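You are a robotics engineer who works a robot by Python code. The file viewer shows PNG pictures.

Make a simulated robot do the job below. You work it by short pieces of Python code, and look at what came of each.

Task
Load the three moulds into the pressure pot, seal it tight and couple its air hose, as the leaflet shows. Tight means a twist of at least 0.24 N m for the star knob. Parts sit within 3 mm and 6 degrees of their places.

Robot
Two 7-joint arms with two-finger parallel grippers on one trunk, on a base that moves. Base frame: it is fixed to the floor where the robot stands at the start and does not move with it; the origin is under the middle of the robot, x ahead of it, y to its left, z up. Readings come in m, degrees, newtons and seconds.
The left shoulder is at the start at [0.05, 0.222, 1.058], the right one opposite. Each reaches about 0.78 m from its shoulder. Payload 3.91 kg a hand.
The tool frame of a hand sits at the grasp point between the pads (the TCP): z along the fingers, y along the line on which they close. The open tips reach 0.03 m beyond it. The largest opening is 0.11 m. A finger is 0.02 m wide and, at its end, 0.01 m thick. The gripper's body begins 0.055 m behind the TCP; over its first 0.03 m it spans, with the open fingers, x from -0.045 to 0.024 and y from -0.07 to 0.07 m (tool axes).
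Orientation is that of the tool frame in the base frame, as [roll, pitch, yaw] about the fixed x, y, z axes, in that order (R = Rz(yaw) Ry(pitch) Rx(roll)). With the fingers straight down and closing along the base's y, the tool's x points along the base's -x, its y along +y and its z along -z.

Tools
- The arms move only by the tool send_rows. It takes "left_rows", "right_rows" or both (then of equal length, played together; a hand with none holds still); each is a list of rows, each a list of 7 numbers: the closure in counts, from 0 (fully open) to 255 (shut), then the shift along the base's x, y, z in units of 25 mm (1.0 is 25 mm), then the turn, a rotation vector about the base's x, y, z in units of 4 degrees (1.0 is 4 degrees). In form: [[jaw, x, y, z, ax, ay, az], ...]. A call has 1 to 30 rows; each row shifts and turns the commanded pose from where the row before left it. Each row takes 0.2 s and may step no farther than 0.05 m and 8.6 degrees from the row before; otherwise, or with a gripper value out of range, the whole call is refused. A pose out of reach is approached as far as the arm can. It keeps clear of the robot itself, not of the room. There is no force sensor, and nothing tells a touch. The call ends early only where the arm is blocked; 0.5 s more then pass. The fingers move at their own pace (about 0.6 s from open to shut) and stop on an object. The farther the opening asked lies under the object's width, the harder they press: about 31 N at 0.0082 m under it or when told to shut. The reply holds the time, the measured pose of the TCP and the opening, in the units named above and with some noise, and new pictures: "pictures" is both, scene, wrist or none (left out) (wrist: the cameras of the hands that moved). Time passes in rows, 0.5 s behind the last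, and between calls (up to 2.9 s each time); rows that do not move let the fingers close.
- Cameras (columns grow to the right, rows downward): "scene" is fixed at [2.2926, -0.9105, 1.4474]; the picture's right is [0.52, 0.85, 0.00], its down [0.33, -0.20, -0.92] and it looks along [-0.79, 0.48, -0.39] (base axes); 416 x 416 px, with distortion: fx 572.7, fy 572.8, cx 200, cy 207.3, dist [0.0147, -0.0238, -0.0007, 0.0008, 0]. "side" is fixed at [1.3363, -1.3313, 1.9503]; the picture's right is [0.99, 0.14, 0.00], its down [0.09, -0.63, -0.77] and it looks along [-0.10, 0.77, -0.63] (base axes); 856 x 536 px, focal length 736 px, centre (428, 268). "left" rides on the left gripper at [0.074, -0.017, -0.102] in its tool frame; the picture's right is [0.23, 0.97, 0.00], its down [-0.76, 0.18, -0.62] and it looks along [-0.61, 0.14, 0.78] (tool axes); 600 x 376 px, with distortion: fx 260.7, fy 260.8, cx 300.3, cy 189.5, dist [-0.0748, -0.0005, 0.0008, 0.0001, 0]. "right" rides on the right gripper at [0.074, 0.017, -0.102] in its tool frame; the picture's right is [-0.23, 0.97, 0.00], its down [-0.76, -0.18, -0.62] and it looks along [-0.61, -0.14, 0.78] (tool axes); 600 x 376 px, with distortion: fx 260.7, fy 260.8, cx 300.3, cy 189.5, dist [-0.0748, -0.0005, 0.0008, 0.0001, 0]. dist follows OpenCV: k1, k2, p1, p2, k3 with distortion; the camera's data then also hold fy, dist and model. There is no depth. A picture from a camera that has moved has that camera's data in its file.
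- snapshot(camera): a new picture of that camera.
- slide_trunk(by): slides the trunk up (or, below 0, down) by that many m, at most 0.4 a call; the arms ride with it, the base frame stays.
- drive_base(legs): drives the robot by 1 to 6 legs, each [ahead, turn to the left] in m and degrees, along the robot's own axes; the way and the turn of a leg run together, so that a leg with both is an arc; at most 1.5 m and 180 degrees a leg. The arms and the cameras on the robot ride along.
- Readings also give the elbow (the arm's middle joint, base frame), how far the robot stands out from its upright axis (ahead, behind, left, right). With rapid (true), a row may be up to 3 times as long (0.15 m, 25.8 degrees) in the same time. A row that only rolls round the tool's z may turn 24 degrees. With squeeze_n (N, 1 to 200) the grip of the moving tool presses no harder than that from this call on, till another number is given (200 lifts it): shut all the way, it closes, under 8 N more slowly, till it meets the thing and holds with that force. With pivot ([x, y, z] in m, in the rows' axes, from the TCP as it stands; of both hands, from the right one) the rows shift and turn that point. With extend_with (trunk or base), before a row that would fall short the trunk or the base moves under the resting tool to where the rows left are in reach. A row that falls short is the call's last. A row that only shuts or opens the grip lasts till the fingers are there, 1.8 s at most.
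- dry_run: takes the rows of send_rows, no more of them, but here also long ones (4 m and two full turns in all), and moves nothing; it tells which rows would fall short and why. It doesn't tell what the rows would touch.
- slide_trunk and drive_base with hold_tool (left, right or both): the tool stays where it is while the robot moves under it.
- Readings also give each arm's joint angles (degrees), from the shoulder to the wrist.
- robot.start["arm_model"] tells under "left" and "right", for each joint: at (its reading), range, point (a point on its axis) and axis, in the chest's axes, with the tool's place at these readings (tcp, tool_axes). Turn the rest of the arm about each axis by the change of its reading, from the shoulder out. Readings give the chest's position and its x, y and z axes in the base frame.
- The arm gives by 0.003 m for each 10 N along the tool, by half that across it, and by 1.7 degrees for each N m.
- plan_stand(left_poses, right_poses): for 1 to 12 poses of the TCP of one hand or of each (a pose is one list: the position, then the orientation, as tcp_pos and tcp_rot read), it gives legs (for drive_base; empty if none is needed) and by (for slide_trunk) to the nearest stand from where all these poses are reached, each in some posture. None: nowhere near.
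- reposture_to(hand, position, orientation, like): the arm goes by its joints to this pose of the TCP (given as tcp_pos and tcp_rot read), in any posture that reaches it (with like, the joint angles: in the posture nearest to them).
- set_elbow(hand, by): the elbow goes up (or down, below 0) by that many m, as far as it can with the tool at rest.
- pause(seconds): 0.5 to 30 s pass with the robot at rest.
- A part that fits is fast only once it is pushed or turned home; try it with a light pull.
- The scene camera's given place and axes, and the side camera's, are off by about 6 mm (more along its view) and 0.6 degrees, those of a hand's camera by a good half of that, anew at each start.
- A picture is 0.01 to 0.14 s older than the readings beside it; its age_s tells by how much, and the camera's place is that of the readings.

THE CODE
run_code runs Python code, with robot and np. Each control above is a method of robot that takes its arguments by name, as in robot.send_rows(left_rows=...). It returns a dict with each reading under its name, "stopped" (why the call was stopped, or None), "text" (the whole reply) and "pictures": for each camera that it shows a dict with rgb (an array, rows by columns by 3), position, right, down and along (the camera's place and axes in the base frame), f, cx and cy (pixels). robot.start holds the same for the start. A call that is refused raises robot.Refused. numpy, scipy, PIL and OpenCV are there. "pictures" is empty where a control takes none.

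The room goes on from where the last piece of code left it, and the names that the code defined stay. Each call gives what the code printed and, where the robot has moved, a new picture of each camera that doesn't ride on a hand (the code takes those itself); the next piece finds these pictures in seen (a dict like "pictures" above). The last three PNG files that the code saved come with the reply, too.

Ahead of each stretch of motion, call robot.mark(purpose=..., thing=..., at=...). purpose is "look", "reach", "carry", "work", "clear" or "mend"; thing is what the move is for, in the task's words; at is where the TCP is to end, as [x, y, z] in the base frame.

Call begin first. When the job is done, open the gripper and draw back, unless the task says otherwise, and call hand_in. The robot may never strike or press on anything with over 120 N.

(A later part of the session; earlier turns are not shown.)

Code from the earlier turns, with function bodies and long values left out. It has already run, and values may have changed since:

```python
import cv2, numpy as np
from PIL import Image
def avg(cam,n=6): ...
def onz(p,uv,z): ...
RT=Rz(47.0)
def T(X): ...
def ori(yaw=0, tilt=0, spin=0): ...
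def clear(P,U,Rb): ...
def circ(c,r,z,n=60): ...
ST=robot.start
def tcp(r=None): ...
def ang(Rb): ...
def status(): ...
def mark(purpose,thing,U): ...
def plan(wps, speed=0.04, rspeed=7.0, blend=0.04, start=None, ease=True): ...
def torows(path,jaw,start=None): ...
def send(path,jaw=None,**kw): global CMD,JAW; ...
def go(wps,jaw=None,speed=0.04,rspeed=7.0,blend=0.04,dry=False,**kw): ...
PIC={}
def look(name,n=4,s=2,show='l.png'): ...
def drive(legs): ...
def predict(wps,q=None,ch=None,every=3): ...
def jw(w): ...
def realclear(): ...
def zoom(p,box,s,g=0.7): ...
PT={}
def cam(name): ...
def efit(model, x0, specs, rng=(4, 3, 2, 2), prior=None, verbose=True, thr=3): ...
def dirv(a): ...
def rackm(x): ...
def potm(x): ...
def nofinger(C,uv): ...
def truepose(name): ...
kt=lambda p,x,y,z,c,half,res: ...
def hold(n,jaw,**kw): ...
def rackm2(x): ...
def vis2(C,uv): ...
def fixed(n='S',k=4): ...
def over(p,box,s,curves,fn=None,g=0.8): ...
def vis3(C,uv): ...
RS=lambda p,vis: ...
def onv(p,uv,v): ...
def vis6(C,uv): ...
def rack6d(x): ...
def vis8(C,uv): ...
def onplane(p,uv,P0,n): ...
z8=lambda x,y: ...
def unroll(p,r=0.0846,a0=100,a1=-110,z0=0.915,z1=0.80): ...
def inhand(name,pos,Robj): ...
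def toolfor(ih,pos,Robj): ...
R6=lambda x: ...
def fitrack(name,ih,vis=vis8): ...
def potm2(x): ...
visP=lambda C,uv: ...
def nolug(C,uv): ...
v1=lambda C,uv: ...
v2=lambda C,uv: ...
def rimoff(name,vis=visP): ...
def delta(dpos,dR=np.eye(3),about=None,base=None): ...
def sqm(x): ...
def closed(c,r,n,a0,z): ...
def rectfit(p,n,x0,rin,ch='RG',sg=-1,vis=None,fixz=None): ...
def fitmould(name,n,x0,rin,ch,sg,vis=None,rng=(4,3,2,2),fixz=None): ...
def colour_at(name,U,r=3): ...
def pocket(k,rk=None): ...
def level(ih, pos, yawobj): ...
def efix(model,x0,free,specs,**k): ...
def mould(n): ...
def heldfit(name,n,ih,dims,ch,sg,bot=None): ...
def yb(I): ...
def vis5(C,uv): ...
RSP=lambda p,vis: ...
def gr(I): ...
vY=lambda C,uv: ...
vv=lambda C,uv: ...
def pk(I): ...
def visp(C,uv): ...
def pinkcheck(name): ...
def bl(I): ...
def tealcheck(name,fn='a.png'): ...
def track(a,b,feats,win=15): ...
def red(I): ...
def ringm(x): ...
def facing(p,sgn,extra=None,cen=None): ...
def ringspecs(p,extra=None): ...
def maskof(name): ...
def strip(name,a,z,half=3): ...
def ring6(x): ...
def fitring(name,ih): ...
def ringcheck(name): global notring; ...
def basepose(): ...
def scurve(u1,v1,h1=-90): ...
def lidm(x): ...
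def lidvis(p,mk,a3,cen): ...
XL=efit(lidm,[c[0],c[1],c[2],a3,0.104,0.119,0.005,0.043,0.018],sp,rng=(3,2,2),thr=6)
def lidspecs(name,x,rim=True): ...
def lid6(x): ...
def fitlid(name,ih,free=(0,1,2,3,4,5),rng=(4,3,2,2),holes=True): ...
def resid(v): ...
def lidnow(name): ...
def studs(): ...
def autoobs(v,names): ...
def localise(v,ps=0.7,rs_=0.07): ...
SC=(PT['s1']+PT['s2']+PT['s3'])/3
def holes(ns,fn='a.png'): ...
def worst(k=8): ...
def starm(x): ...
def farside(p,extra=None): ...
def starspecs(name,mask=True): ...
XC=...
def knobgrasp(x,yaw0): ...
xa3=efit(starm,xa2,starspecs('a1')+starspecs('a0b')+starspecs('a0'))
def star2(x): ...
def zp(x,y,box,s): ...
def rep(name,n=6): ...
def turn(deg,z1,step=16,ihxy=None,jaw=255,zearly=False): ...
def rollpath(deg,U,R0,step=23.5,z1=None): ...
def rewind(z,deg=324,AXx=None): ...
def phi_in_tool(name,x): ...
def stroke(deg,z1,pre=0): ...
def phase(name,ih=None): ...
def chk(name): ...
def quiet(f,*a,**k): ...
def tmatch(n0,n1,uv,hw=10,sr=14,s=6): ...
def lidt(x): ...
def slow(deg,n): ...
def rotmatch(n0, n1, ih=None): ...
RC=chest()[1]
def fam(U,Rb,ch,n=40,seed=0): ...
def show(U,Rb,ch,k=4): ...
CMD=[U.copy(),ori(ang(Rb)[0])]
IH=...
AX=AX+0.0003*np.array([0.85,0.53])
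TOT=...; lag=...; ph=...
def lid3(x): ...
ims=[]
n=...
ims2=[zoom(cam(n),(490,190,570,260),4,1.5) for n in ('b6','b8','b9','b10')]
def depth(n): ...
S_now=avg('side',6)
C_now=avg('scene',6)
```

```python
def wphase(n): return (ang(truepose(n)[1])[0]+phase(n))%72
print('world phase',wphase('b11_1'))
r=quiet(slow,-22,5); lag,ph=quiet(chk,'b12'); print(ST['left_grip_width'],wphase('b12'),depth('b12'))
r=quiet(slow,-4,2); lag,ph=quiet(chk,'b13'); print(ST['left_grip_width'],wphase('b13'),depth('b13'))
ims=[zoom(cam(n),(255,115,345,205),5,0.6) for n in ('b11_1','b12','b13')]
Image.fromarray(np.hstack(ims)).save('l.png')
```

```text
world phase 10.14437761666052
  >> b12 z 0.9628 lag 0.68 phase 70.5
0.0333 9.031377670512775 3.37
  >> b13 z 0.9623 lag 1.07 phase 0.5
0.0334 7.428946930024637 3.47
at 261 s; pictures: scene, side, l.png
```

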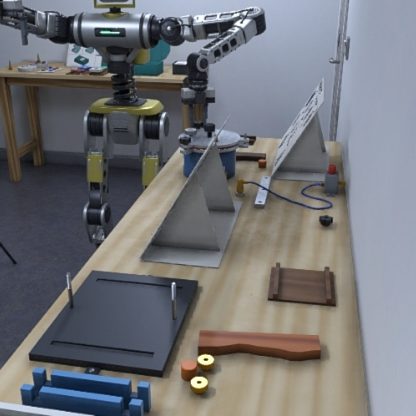

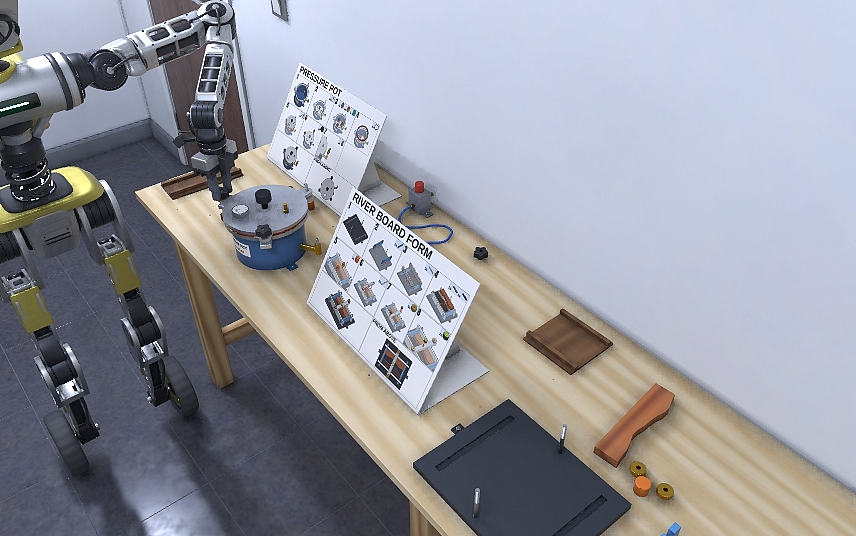

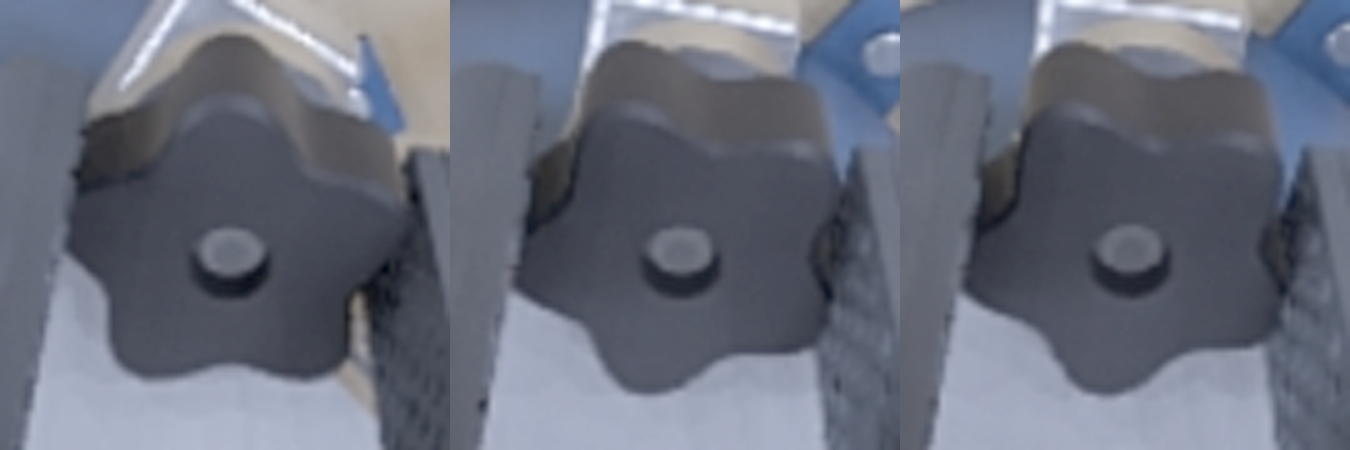

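```python
print(XC, PT.get('kC'))
for (bu,bv) in ((0.175,-0.70),(0.175,-0.75),(0.175,-0.79)):
    ch=(np.array([bu,bv,1.226]),RC)
    for tilt in (0,8,12):
        print(bu,bv,tilt); 
        Rb=ori(13.7,tilt); G=np.array([0.9524,-0.8418,0.8175])-(RT.T@Rb)[:,2]*0.0205
        f=fam(G,Rb,ch,n=30)
        if not f: print('   none'); continue
        for q,P,m in (f[0],f[len(f)//2],f[-1]): print('  ',q.round(0),'elb',P[3].round(3),{k:tuple(map(float,v)) for k,v in clear(P,G,Rb).items() if k in('e2','wall')})
```

```text
[ 0.9524 -0.8418  0.822  13.7114  0.0153  0.0023  0.0039] [ 0.9522 -0.8417  0.8222]
0.175 -0.7 0
   none
0.175 -0.7 8
   [   4.   54.   58.   34. -162.   79. -148.] elb [ 0.649 -0.77   1.068] {'e2': (-0.046, 0.203), 'wall': (0.026, 0.01)}
   [  31.   84.  -95.   34.  -38.   48. -142.] elb [ 0.691 -0.774  1.179] {'e2': (0.059, 0.203), 'wall': (0.026, 0.01)}
   [  63.   81. -144.   34.  -17.   46. -148.] elb [ 0.69  -0.793  1.185] {'e2': (0.063, 0.203), 'wall': (0.026, 0.01)}
0.175 -0.7 12
   [  -1.   51.   58.   42. -162.   78. -144.] elb [ 0.639 -0.757  1.051] {'e2': (-0.044, 0.199), 'wall': (0.034, 0.016)}
   [  18.   87.  -80.   42.  -49.   42. -133.] elb [ 0.693 -0.764  1.193] {'e2': (0.068, 0.199), 'wall': (0.034, 0.016)}
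   [  73.   85. -145.   42.  -35.   39. -138.] elb [ 0.693 -0.779  1.2  ] {'e2': (0.072, 0.199), 'wall': (0.034, 0.016)}
0.175 -0.75 0
   none
0.175 -0.75 8
   [  -5.   52.   68.   39. -161.   80. -153.] elb [ 0.643 -0.79   1.057] {'e2': (-0.048, 0.203), 'wall': (0.026, 0.01)}
   [  11.   88.  -87.   39.  -24.   43. -151.] elb [ 0.694 -0.806  1.195] {'e2': (0.072, 0.203), 'wall': (0.026, 0.01)}
   [  61.   87. -144.   39.  -14.   42. -154.] elb [ 0.694 -0.817  1.197] {'e2': (0.073, 0.203), 'wall': (0.026, 0.01)}
0.175 -0.75 12
   [  -9.   48.   67.   47. -161.   80. -149.] elb [ 0.631 -0.779  1.042] {'e2': (-0.045, 0.199), 'wall': (0.034, 0.016)}
   [  69.   91. -142.   47.  -34.   36. -143.] elb [ 0.695 -0.799  1.209] {'e2': (0.079, 0.199), 'wall': (0.034, 0.016)}
   [  -2.   91.  -73.   47.  -30.   36. -144.] elb [ 0.695 -0.804  1.21 ] {'e2': (0.079, 0.199), 'wall': (0.034, 0.016)}
0.175 -0.79 0
   none
0.175 -0.79 8
   [ -11.   50.   76.   40. -161.   81. -157.] elb [ 0.639 -0.811  1.053] {'e2': (-0.043, 0.203), 'wall': (0.026, 0.01)}
   [   9.   89.  -96.   40.   -7.   41. -162.] elb [ 0.695 -0.841  1.201] {'e2': (0.076, 0.203), 'wall': (0.026, 0.01)}
   [  55.   88. -145.   41.   -3.   41. -163.] elb [ 0.695 -0.845  1.202] {'e2': (0.076, 0.203), 'wall': (0.026, 0.01)}
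0.175 -0.79 12
   [ -13.   46.   74.   48. -161.   80. -154.] elb [ 0.626 -0.801  1.038] {'e2': (-0.045, 0.199), 'wall': (0.034, 0.016)}
   [  66.   94. -144.   48.  -25.   34. -151.] elb [ 0.695 -0.825  1.214] {'e2': (0.081, 0.199), 'wall': (0.034, 0.016)}
   [   3.   92.  -89.   48.  -12.   33. -157.] elb [ 0.695 -0.84   1.216] {'e2': (0.083, 0.199), 'wall': (0.034, 0.016)}
at 261 s; pictures: none, as the robot has not moved
```

```python
U0=CMD[0].copy(); y0=ang(CMD[1])[0]; print(U0,y0)
AXB=AX.copy()
wps=[(np.r_[U0[:2],1.01],ori(y0)),([0.62,-0.30,1.09],ori(-25,5)),([0.80,-0.25,1.11],ori(10,14))]
print(robot.dry_run(left_rows=torows(plan(wps,rspeed=8),100))['text'])
mark('clear','star knob',[0.505,-0.374,1.01])
r=quiet(hold,2,jw(0.054))
mark('reach','star knob',[0.948,-0.843,0.838])
r=go(wps,jaw=jw(0.054),rspeed=8.0)
realclear()
```

```text
[ 0.5064 -0.3734  0.9631] -66.14380041278605
every row is in reach
t 265.0 stopped None tcp [ 0.7987 -0.2508  1.1096] yaw,tu,tv [ 9.7  13.83  2.14] w 0.0542 q [42.1, 134.9, -66.2, 100.7, -74.0, 67.4, -107.5] elb [ 0.589 -0.032  1.372]
   base [ 0.1447 -0.1116] -89.8 chest [ 0.1448 -0.1093  1.221 ]
   err mm [-1.3 -0.8 -0.4] rot [-0.19 -0.03 -0.35]
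    ["left joints allow a turn about the tool's z of: [60.0, -300.0]"]
fk err [-0.9  0.7  0.8] {'e1': (0.151, 0.133), 'e2': (0.449, 0.417), 'wall': (0.187, 0.172), 'pot': (0.303, 0.266)}
at 265 s; pictures: scene, side
```

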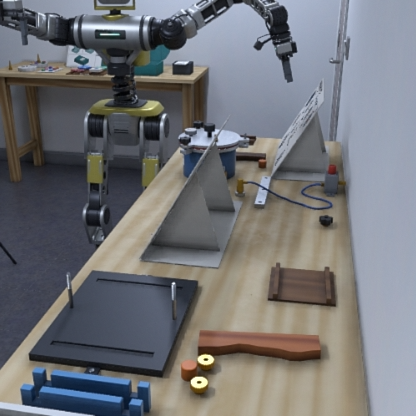

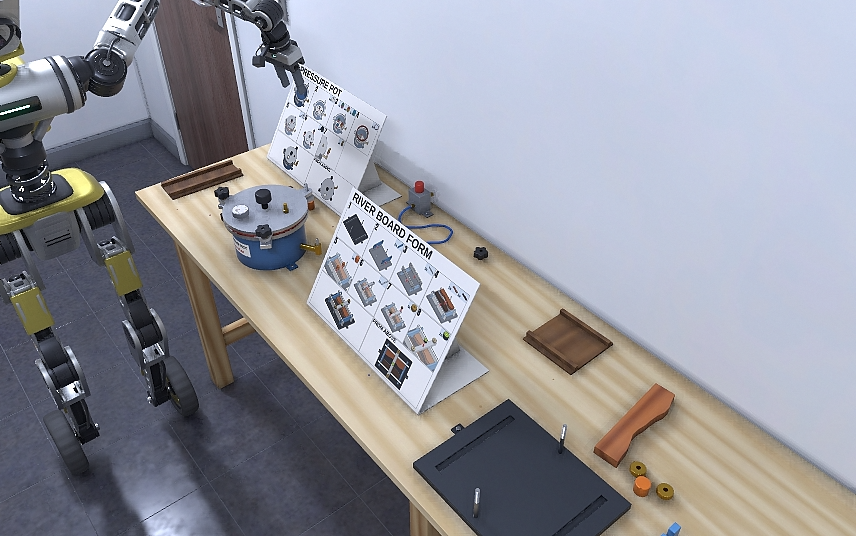

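```python
r=drive(scurve(0.170,-0.715))
realclear()
p=look('c0',n=6,show=None)
xc=np.array(XC,float); xc[2]=0.8234; xc[4:]=xa3[4:]
wall=np.array([[1.01,v,0.8015] for v in np.linspace(-1.2,-0.5,30)])
over(cam('c0'),(0,0,600,376),2,list(starm(xc).values())+[wall],fn='l.png');
```

```text
legs [[0.303, 4.472], [0.303, -4.672]]
t 269.4 stopped None tcp [ 0.8268 -0.8578  1.1097] yaw,tu,tv [ 9.9 13.9  2.3] w 0.0542 q [41.9, 134.9, -66.1, 100.8, -74.1, 67.4, -107.4] elb [ 0.619 -0.64   1.373]
   base [ 0.1781 -0.7223] -89.6 chest [ 0.1721 -0.7198  1.2199]
fk err [-1.3  0.4 -0.6] {'e1': (0.342, 0.299), 'e2': (0.148, 0.109), 'wall': (0.159, 0.144), 'pot': (0.29, 0.353)}
   cam-derived tcp [ 0.8273 -0.8581  1.1102] [10.05 13.97  2.44]
at 270 s; pictures: scene, side, l.png
```

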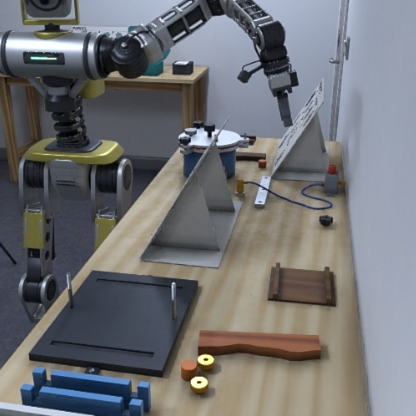

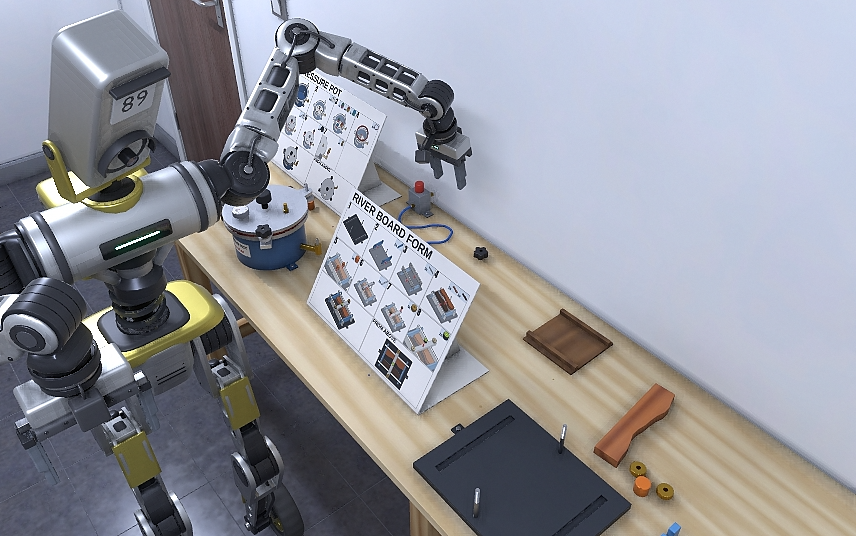

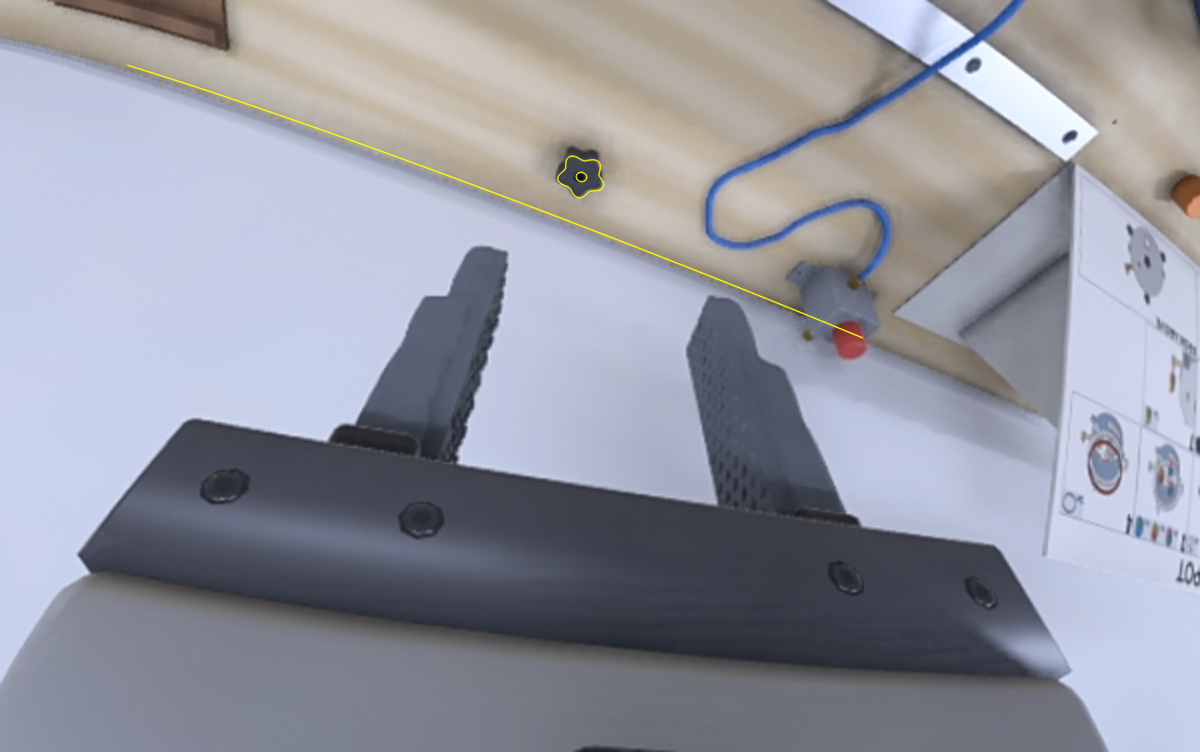

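```python
xc=efix(starm,xc,[0,1,3],starspecs('c0'))
Ut,Rt_=truepose('c0'); CMD=[Ut.copy(),Rt_.copy()]
RCk=ori(13.7,14); zt=(RT.T@RCk)[:,2]
G=np.r_[xc[:2],0.8175]-zt*0.0205; print(G)
r=go([(G-zt*0.09,RCk)],jaw=jw(0.052))
realclear()
p=look('c1',show=None)
xc1=efix(starm,xc,[0,1,3],starspecs('c1'))
over(cam('c1'),(0,0,600,376),2,list(starm(xc1).values())+[wall],fn='l.png');
q=predict([(G,RCk)],every=2)
```

```text
fit [ 0.9527 -0.8435 14.241 ] n [43, 21] med 0.14
[ 0.9479 -0.8447  0.8374]
t 271.9 stopped None tcp [ 0.929  -0.8482  0.9267] yaw,tu,tv [13.7  13.45  3.04] w 0.0524 q [43.8, 106.6, -91.7, 67.8, -70.5, 46.8, -117.7] elb [ 0.686 -0.72   1.27 ]
   base [ 0.1781 -0.7228] -89.6 chest [ 0.1721 -0.7198  1.2199]
   err mm [2.3 1.7 2. ] rot [-0.24  0.15 -0.05]
    ["left joints allow a turn about the tool's z of: [50.0, -350.0]"]
fk err [-2.3 -0.6 -2.3] {'e1': (0.278, 0.261), 'e2': (0.12, 0.144), 'wall': (0.057, 0.039), 'pot': (0.278, 0.33)}
   cam-derived tcp [ 0.9285 -0.8488  0.9251] [13.7  13.42  3.09]
fit [ 0.9525 -0.8424 13.9809] n [44, 21] med 0.13
[ 0.939 -0.847  0.875] [  45.   98. -100.   58.  -62.   41. -123.] err 0.0000 elbow [ 0.692 -0.747  1.233] {'e1': 0.265, 'e2': 0.095, 'wall': 0.028, 'pot': 0.273}
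[ 0.948 -0.845  0.837] [  43.   90. -108.   47.  -48.   38. -132.] err 0.0000 elbow [ 0.692 -0.774  1.201] {'e1': 0.269, 'e2': 0.071, 'wall': 0.019, 'pot': 0.268}
at 272 s; pictures: scene, side, l.png
```

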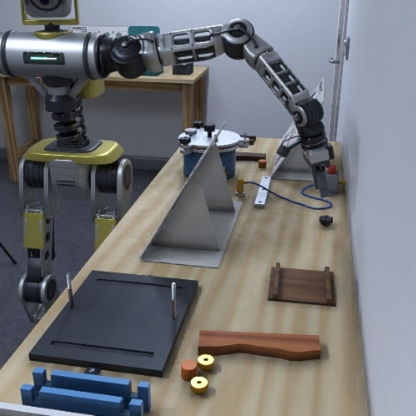

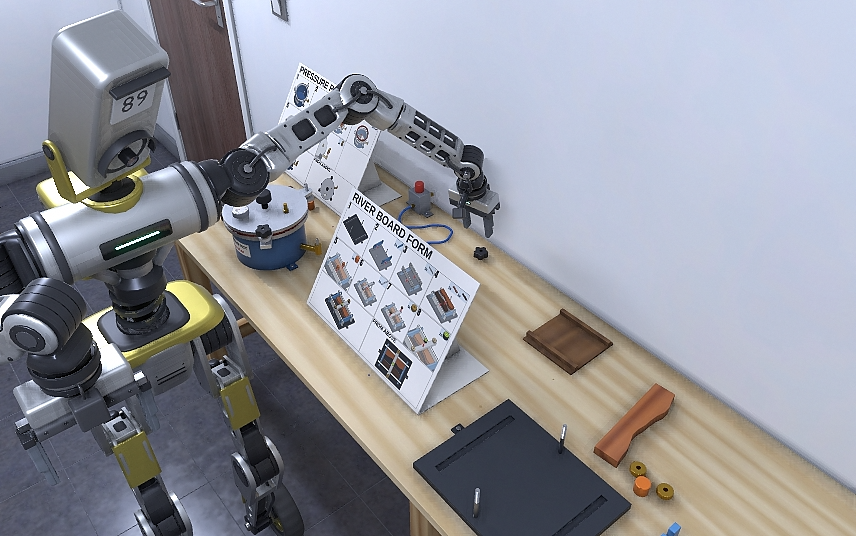

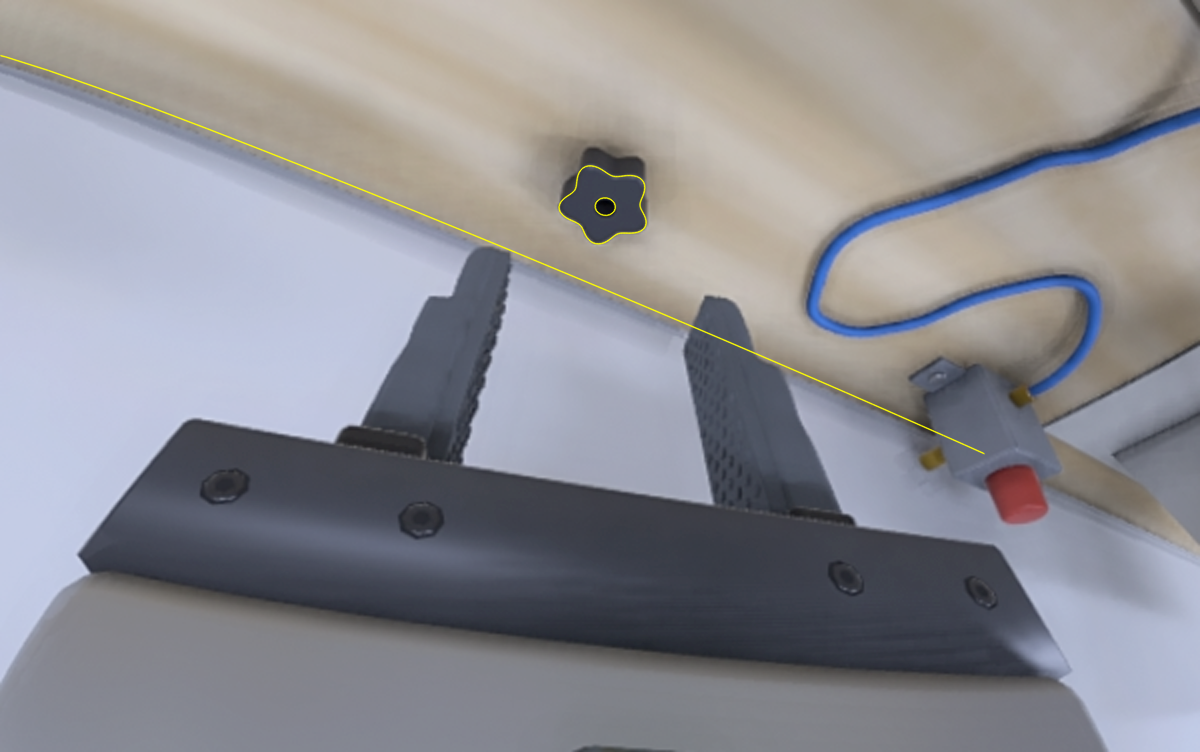

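```python
Ut,Rt_=truepose('c1'); CMD=[Ut.copy(),CMD[1]]
G=np.r_[xc1[:2],0.8175]-zt*0.0205+[0,0,0.0005]
r=go([(G,RCk)],jaw=jw(0.047),speed=0.025)
realclear()
p=look('c2',show=None)
xc2=efix(starm,xc1,[0,1,3],starspecs('c2'))
U,Rb=truepose('c2'); Rt=RT.T@Rb
print('mid of star in tool',(Rt.T@(np.r_[xc2[:2],0.8175]-U)*1000).round(1),U,ang(Rb))
im=over(cam('c2'),(200,80,410,250),5,list(star2(xc2).values()),fn='l.png',g=0.6)
```

```text
t 273.5 stopped None tcp [ 0.9453 -0.8439  0.8364] yaw,tu,tv [13.7  13.45  3.46] w 0.0463 q [41.1, 90.5, -106.3, 48.8, -49.1, 37.2, -131.1] elb [ 0.695 -0.771  1.204]
   base [ 0.1781 -0.7228] -89.6 chest [ 0.1721 -0.7199  1.2199]
   err mm [-2.4 -0.4 -1.5] rot [0.16 0.14 0.05]
    ["left joints allow a turn about the tool's z of: [40.0, -300.0]"]
fk err [-1.4  0.5 -0.6] {'e1': (0.273, 0.268), 'e2': (0.072, 0.196), 'wall': (0.041, 0.021), 'pot': (0.268, 0.328)}
   cam-derived tcp [ 0.9462 -0.8442  0.8371] [13.62 13.38  3.41]
fit [ 0.9517 -0.8433 14.0607] n [44, 21] med 0.24
mid of star in tool [-1.2 -0.7 20.1] [ 0.9457 -0.8441  0.8367] (np.float64(13.658660500771228), np.float64(13.414954454929731), np.float64(3.431840346378681))
at 274 s; pictures: scene, side, l.png
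```

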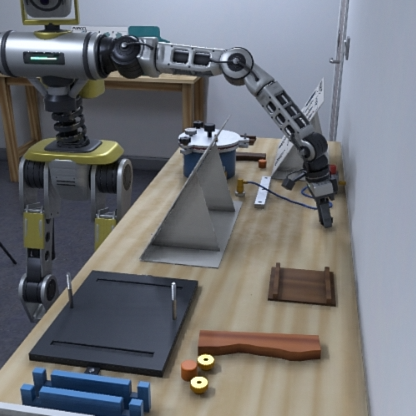

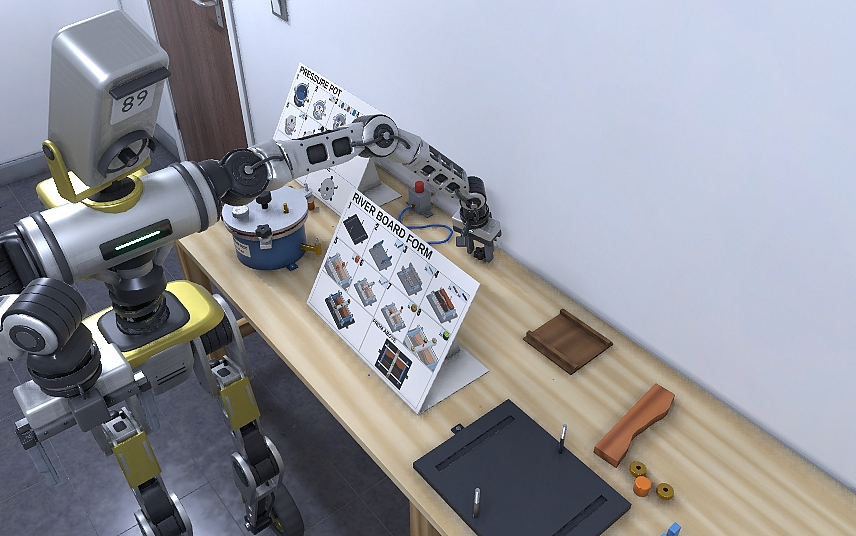

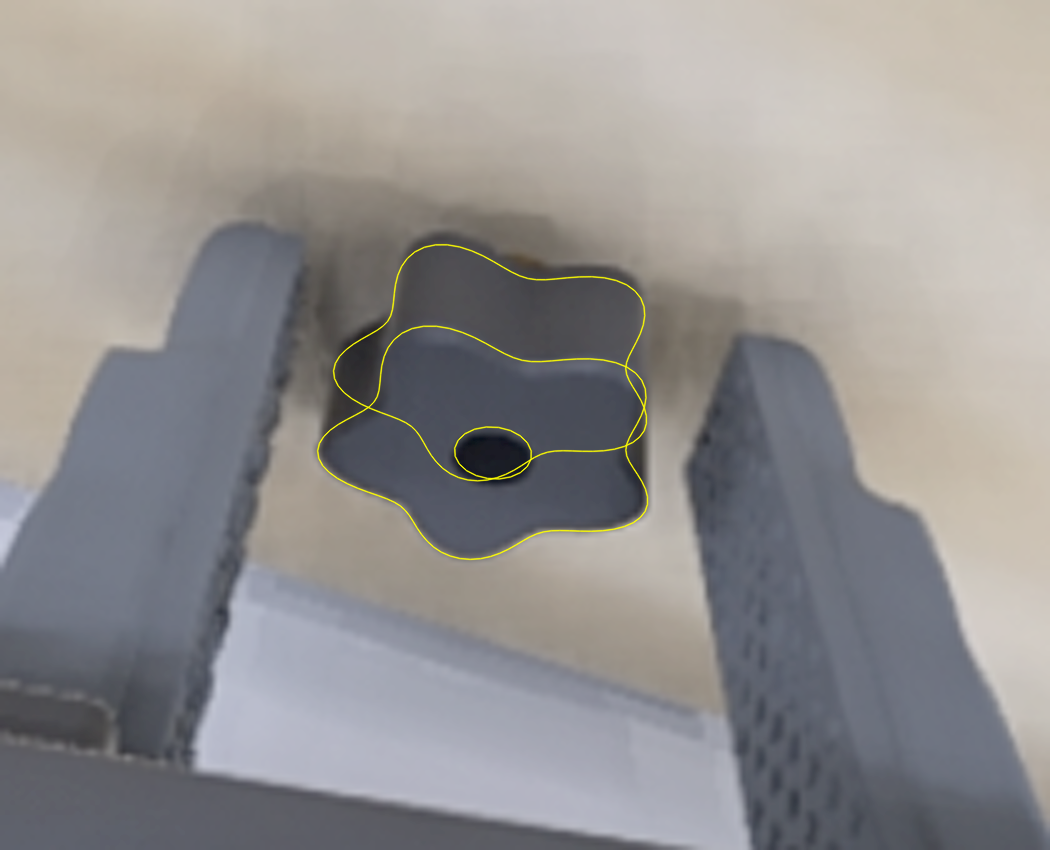

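```python
r=hold(3,255)
p=look('c3',show=None); U,Rb=truepose('c3'); Rt=RT.T@Rb
xc3=efix(starm,xc2,[0,1,3],starspecs('c3'))
ihC=inhand('c3',xc3[:3],np.eye(3)); print(ihC[0]*1000)
im=over(cam('c3'),(200,80,410,250),5,list(star2(xc3).values()),fn='l.png',g=0.6)
if 0.031<ST['left_grip_width']<0.036:
    mark('carry','star knob',[0.68,-0.4785,0.97])
    r=go([(CMD[0]+[-0.01,0,0.08],RCk),([0.86,-0.88,1.06],RCk),([0.80,-0.95,1.125],RCk)],jaw=255,blend=0.06)
    realclear()
```

```text
t 274.5 stopped None tcp [ 0.9452 -0.8437  0.8362] yaw,tu,tv [13.6  13.48  3.34] w 0.0328 q [41.1, 90.5, -106.3, 48.8, -49.1, 37.1, -131.1] elb [ 0.695 -0.771  1.204]
   base [ 0.1781 -0.7228] -89.6 chest [ 0.1721 -0.7199  1.2199]
   err mm [-2.5 -0.2 -1.7] rot [ 0.07  0.12 -0.08]
    ["left joints allow a turn about the tool's z of: [40.0, -300.0]"]
   cam-derived tcp [ 0.9461 -0.8441  0.837 ] [13.62 13.39  3.41]
fit [ 0.9518 -0.8425 13.4608] n [32, 21] med 0.26
[-2.9157 -0.0958 14.3137]
t 277.4 stopped None tcp [ 0.798  -0.9474  1.1242] yaw,tu,tv [13.6  13.48  3.34] w 0.0328 q [35.5, 122.4, -47.1, 97.8, -79.1, 80.1, -90.6] elb [ 0.655 -0.693  1.347]
   base [ 0.1781 -0.7228] -89.6 chest [ 0.1731 -0.7202  1.2198]
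   err mm [-2.   2.6 -0.8] rot [ 0.07  0.12 -0.08]
    ["left joints allow a turn about the tool's z of: [80.0, -280.0]"]
fk err [-0.2 -1.3 -0.7] {'e1': (0.375, 0.393), 'e2': (0.141, 0.114), 'wall': (0.187, 0.168), 'pot': (0.29, 0.413)}
at 277 s; pictures: scene, side, l.png
```

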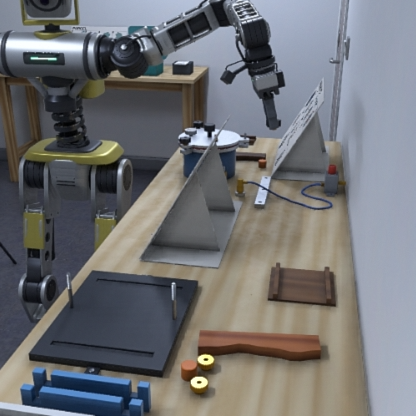

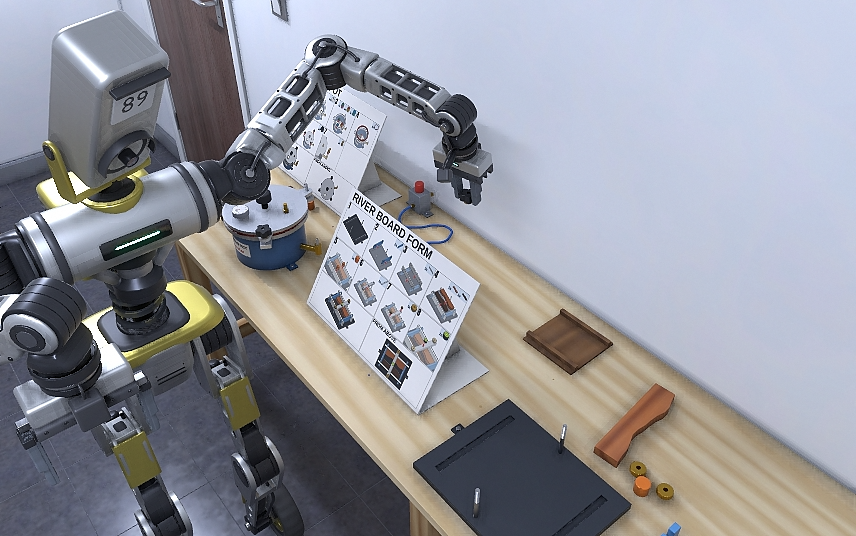

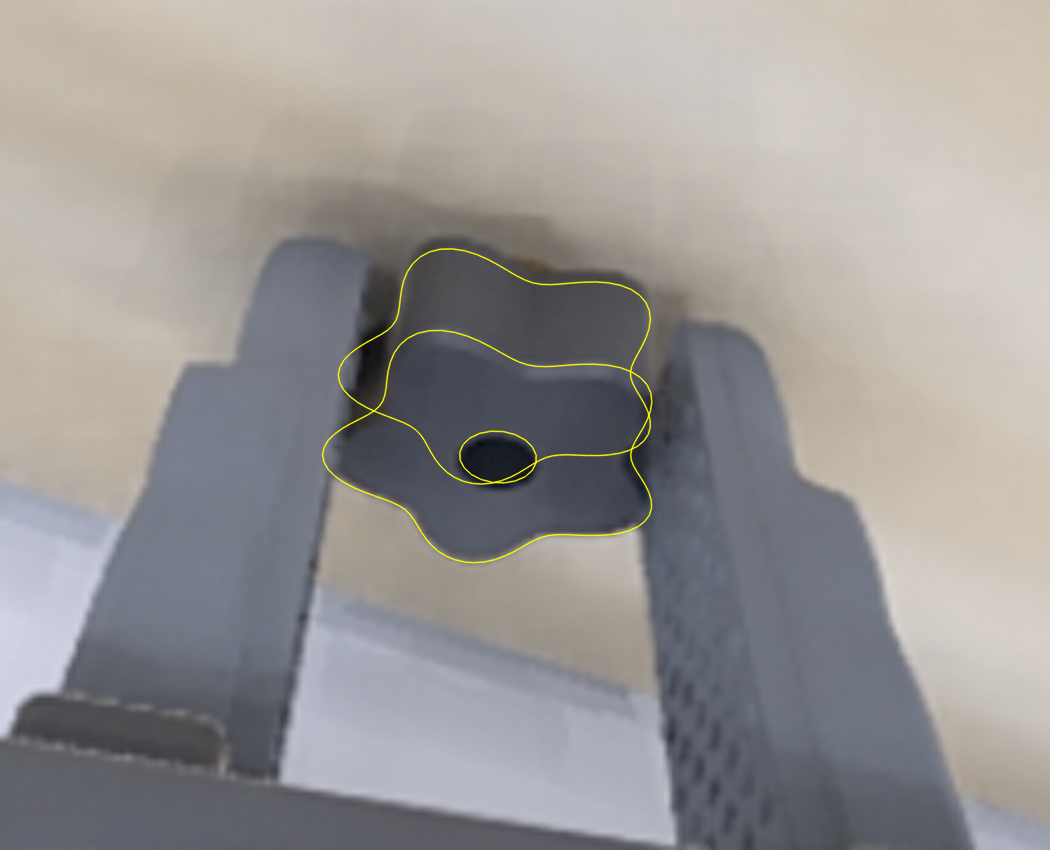

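```python
r=drive([[-0.615,0]])
realclear()
p=look('c4',n=6,show=None)
Ut,Rt_=truepose('c4'); CMD=[Ut.copy(),Rt_.copy()]
Rk=RT@ihC[1].T   # tool orientation that keeps the knob upright
s3=np.array(PT['s3']); H,Rk=toolfor(ihC,s3+[0,0,0.0219+0.033],np.eye(3)); print(H,ang(Rk))
r=go([(H+[0.02,0.03,0.05],Rk),(H,Rk)],jaw=255)
p=look('c5',n=6,show='l.png')
```

```text
t 284.8 stopped stopped in leg 1: the robot was blocked (the scanner: something stands in the base's way); the commanded pose is now the measured one tcp [ 0.793  -0.4062  1.1229] yaw,tu,tv [13.2  13.4   3.22] w 0.0328 q [35.5, 122.4, -47.2, 97.9, -79.0, 80.0, -90.6] elb [ 0.654 -0.146  1.345]
   base [ 0.1696 -0.1745] -89.8 chest [ 0.1708 -0.1737  1.2195]
fk err [ 0.1 -0.7 -0.5] {'e1': (0.164, 0.145), 'e2': (0.31, 0.27), 'wall': (0.192, 0.174), 'pot': (0.245, 0.229)}
   cam-derived tcp [ 0.7933 -0.4066  1.1234] [13.28 13.42  3.31]
[ 0.6775 -0.479   1.0132] (np.float64(13.611110962315102), np.float64(13.431482287087382), np.float64(3.373962194554771))
t 286.8 stopped None tcp [ 0.6792 -0.4791  1.014 ] yaw,tu,tv [13.8  13.51  3.6 ] w 0.0328 q [21.5, 103.1, -35.1, 112.0, -95.6, 80.6, -58.7] elb [ 0.687 -0.218  1.278]
   base [ 0.1696 -0.1745] -89.8 chest [ 0.1708 -0.1735  1.2195]
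   err mm [ 1.7 -0.1  0.8] rot [ 0.18 -0.1   0.23]
    ["left joints allow a turn about the tool's z of: [110.0, -230.0]"]
   cam-derived tcp [ 0.6785 -0.4784  1.0127] [13.8  13.47  3.64]
at 287 s; pictures: scene, side, l.png
```

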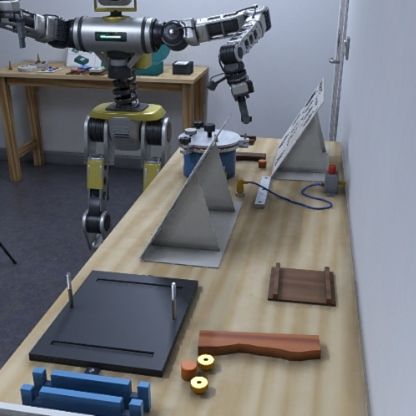

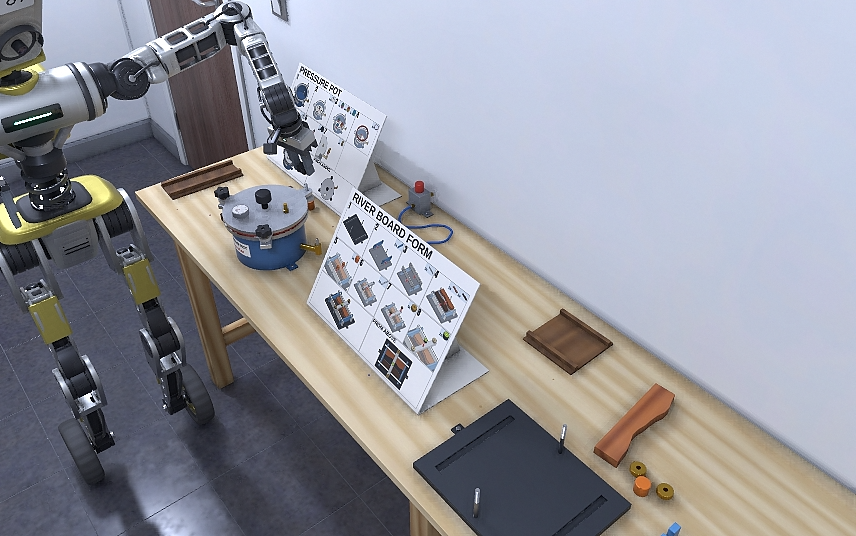

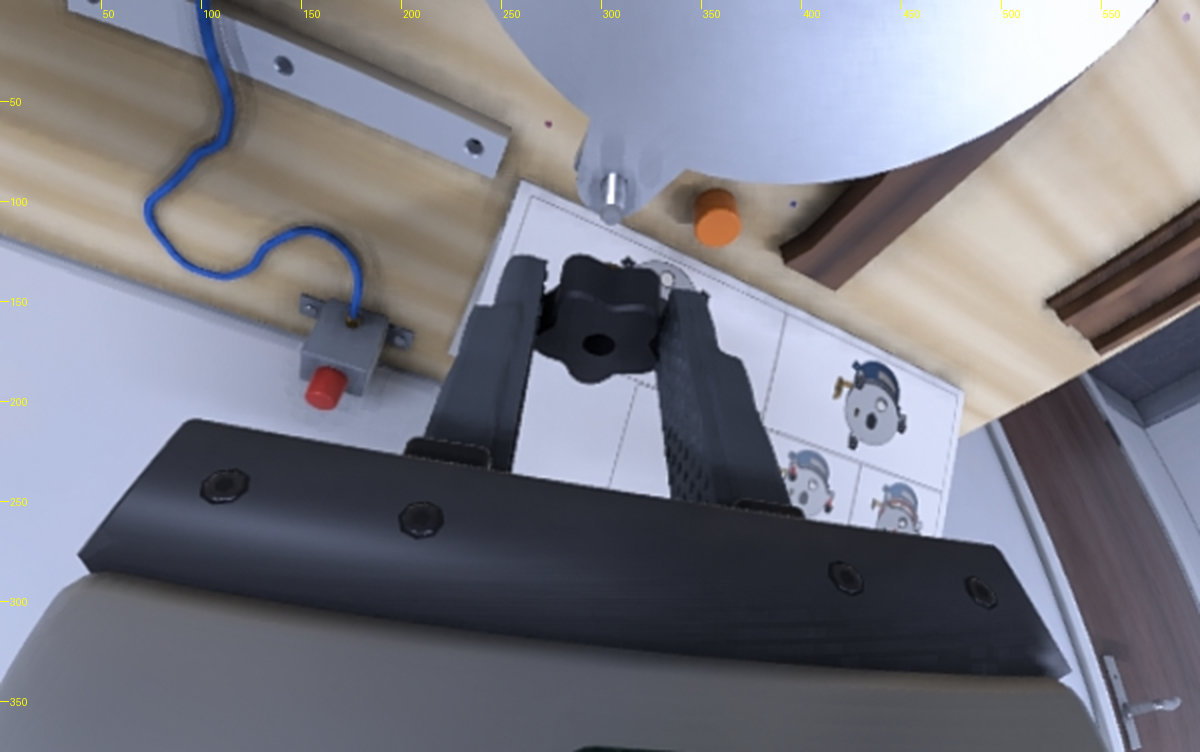

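```python
p=cam('c5'); U,Rb=truepose('c5'); Rt=RT.T@Rb
c=U+Rt@ihC[0]
xk=efix(starm,np.r_[c+[0,0,0.0005],0,0.0153,0.0023,0.004],[0,1],[(p,'h','gray',1,None)],thr=1.5)
p3=cam('c3'); xk3=efix(starm,np.r_[xc3[:3]+[0,0,0.0005],0,0.0153,0.0023,0.004],[0,1],[(p3,'h','gray',1,None)],thr=1.5)
print(inhand('c3',xk3[:3],np.eye(3))[0]*1000,inhand('c5',xk[:3],np.eye(3))[0]*1000, xk[:3])
box=(285,75,330,120)
cur=[circ(s3[:2],0.004,s3[2],20),circ(s3[:2],0.003,s3[2],20),circ(s3[:2],0.0044,0.9265,20)]
Image.fromarray(np.hstack([zoom(p,box,14,1.2),over(p,box,14,cur,g=1.2)])).save('l.png')
Image.fromarray(np.hstack([zoom(cam(n),(255,115,345,205),6,0.5) for n in('c3','c5')])).save('m.png')
```

```text
fit [ 0.6852 -0.4772] n [21] med 0.32
fit [ 0.9522 -0.8424] n [21] med 0.26
[-3.4756 -0.0771 13.9369] [-3.3053 -0.044  13.8957] [ 0.6852 -0.4772  1.0007]
at 287 s; pictures: l.png, m.png
```

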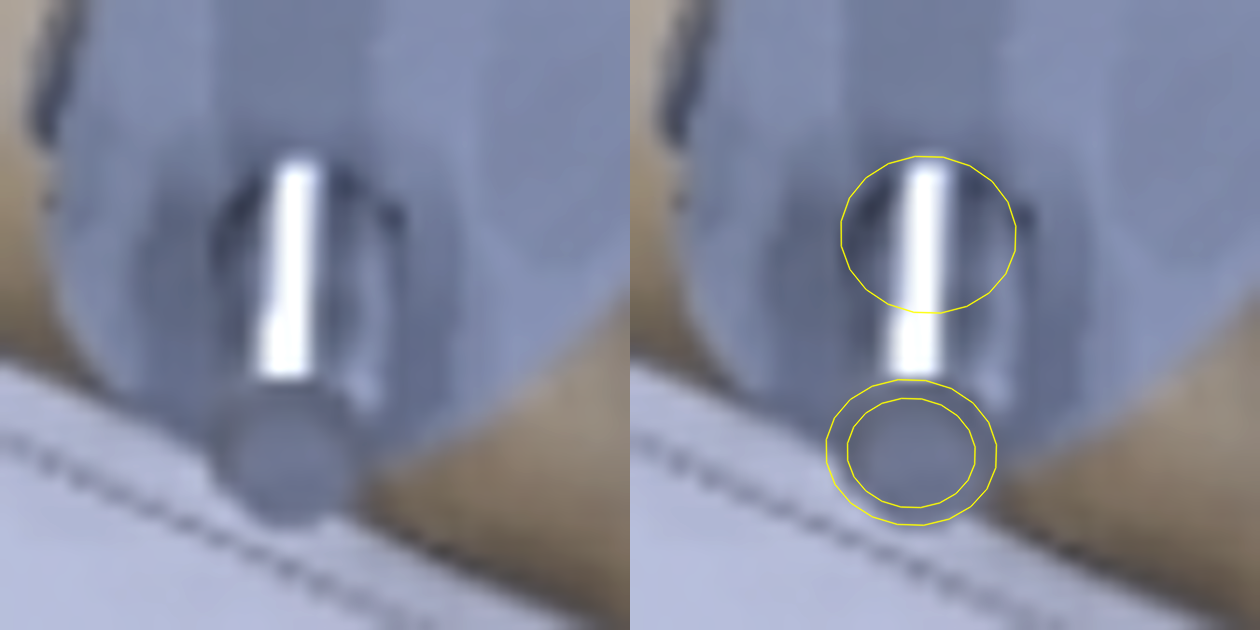

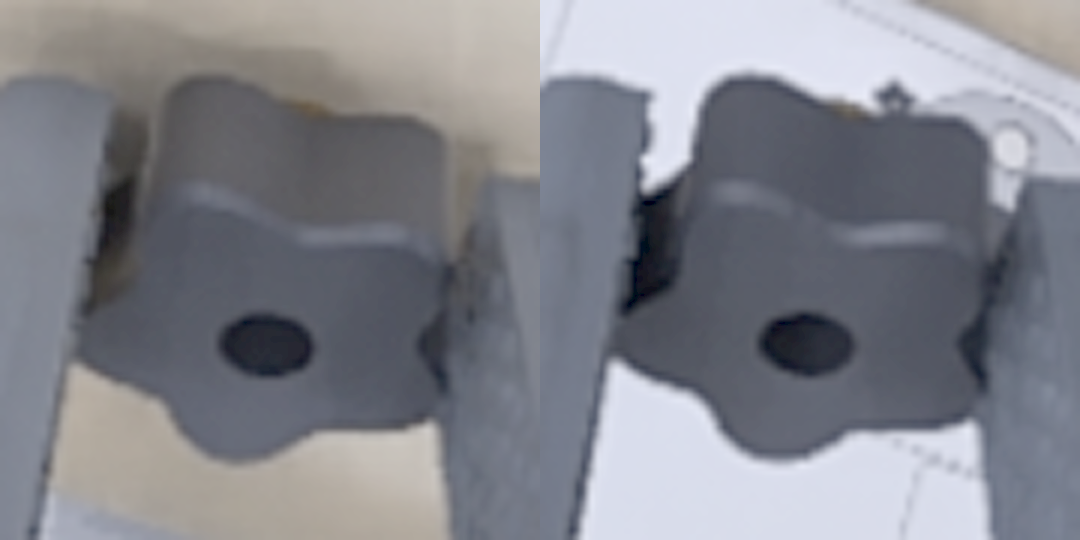

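```python
tip=T(onz(p,zp(290,459,box[:2],14),0.9451)); print(tip)
CMD=[U.copy(),CMD[1]]
C0=U.copy(); C0[:2]+=tip[:2]-xk[:2]-[0.0003,0]
path=plan([(np.r_[C0[:2],0.998],CMD[1]),(np.r_[C0[:2],0.982],CMD[1])],speed=0.02)
path+=[(np.r_[C0[:2],z],CMD[1]) for z in (0.979,0.976,0.973)]
r=send(path,255)
p=look('c6',show=None); U6,Rb=truepose('c6'); Rt=RT.T@Rb
xk6=efix(starm,np.r_[U6+Rt@ihC[0]+[0,0,0.0005],0,0.0153,0.0023,0.004],[0,1],[(cam('c6'),'h','gray',1,None)],thr=1.5)
print(U6,inhand('c6',xk6[:3],np.eye(3))[0]*1000,xk6[:3])
Image.fromarray(zoom(cam('c6'),(200,60,400,220),5,0.7)).save('l.png')
```

```text
[ 0.6837 -0.477   0.9451]
t 288.5 stopped None tcp [ 0.6774 -0.4791  0.9725] yaw,tu,tv [13.7  13.52  3.58] w 0.0328 q [18.6, 99.4, -37.8, 111.2, -100.6, 76.8, -56.3] elb [ 0.687 -0.229  1.259]
   base [ 0.1696 -0.1745] -89.8 chest [ 0.1709 -0.1736  1.2195]
   err mm [ 0.4 -0.5 -0.5] rot [ 0.18 -0.1   0.13]
    ["left joints allow a turn about the tool's z of: [110.0, -230.0]"]
   cam-derived tcp [ 0.6759 -0.4793  0.9724] [13.86 13.49  3.6 ]
fit [ 0.683  -0.4776] n [21] med 0.25
[ 0.6766 -0.4792  0.9724] [-3.3043 -0.1096 13.8951] [ 0.683  -0.4776  0.9598]
at 289 s; pictures: scene, side, l.png
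```

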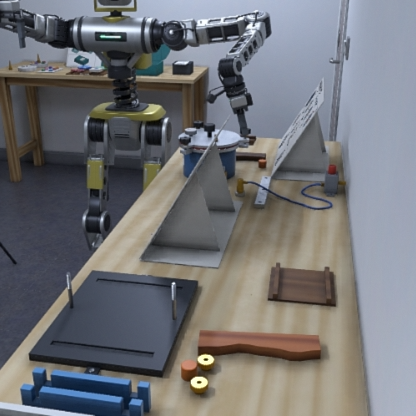

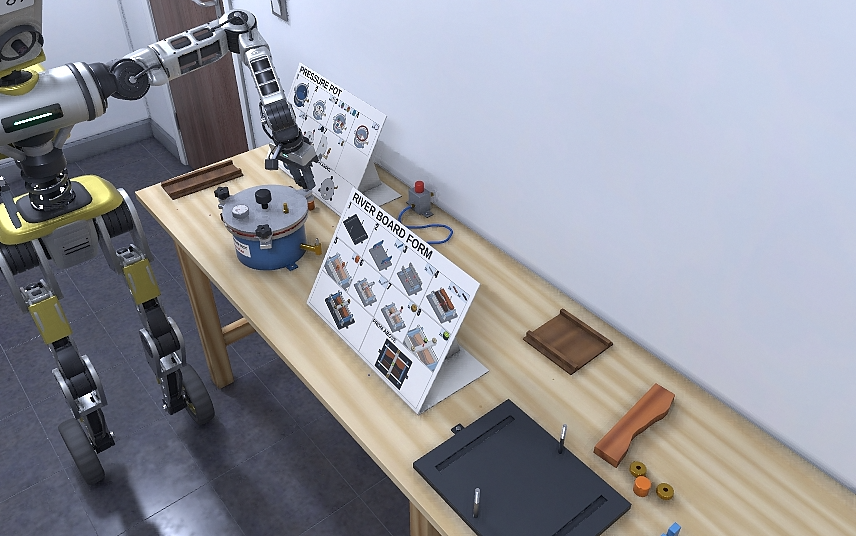

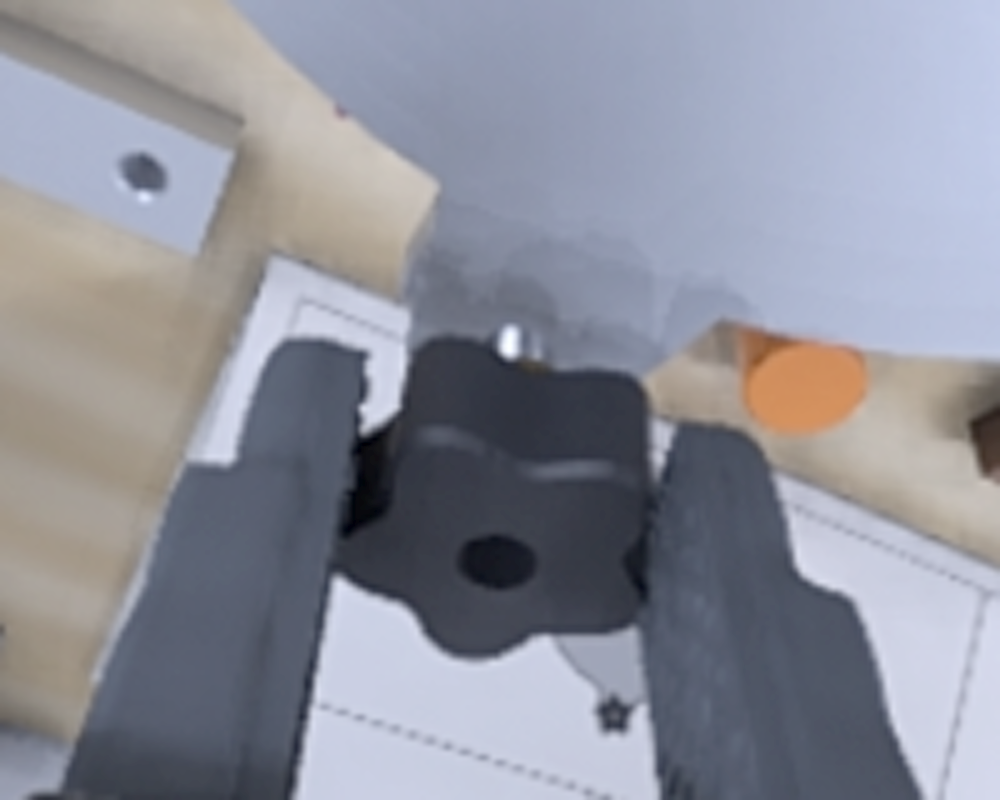

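```python
r=quiet(send,[(np.r_[C0[:2],z],CMD[1]) for z in (0.970,0.968)],255)
print(tcp()[0])
AX=(CMD[0]+(RT.T@CMD[1])@inhand('c6',xk6[:3],np.eye(3))[0])[:2]+[0.0003,0]; print(AX)
mark('work','star knob',[0.6836,-0.4776,0.962])
U0,R0=CMD[0].copy(),CMD[1].copy(); U1=np.r_[AX,0.9702]
path=[(U0,R0)]*2
for t,y in((0.5,6),(1.0,22)): path.append((U0+(U1-U0)*t,ori(13.7+y,14*(1-t))))
for y in np.r_[np.linspace(22,204,10)[1:],216]: path.append((U1,ori(13.7+y)))
r=send(path,jw(0.052),rapid=True)
IH=np.array([0,0,0.0143])
x=rep('c7'); print(phase('c7'))
Image.fromarray(zoom(cam('c7'),(0,0,600,376),2,0.7)).save('l.png')
```

```text
[ 0.6765 -0.4789  0.9671]
[ 0.6837 -0.4772]
t 293.1 stopped None tcp [ 0.6816 -0.4771  0.9703] yaw,tu,tv [-130.2    0.    -0. ] w 0.0522 q [15.0, 105.8, -40.9, 104.6, -80.3, 62.2, 144.3] elb [ 0.68  -0.217  1.293]
   base [ 0.1696 -0.1745] -89.8 chest [ 0.1705 -0.1729  1.2214]
   err mm [-2.1  0.1  0.1] rot [-0.  -0.   0.1]
    ["left joints allow a turn about the tool's z of: [310.0, -30.0]"]
   cam-derived tcp [ 0.6824 -0.4762  0.9704] [-130.17    0.06   -0.16]
  true [ 0.682  -0.4766  0.9704] [-130.19    0.03   -0.08] cmd [ 0.6837 -0.4772  0.9702] -130.3 hole in tool [ 2.48  0.77 14.3 ]
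0.5
at 293 s; pictures: scene, side, l.png
```

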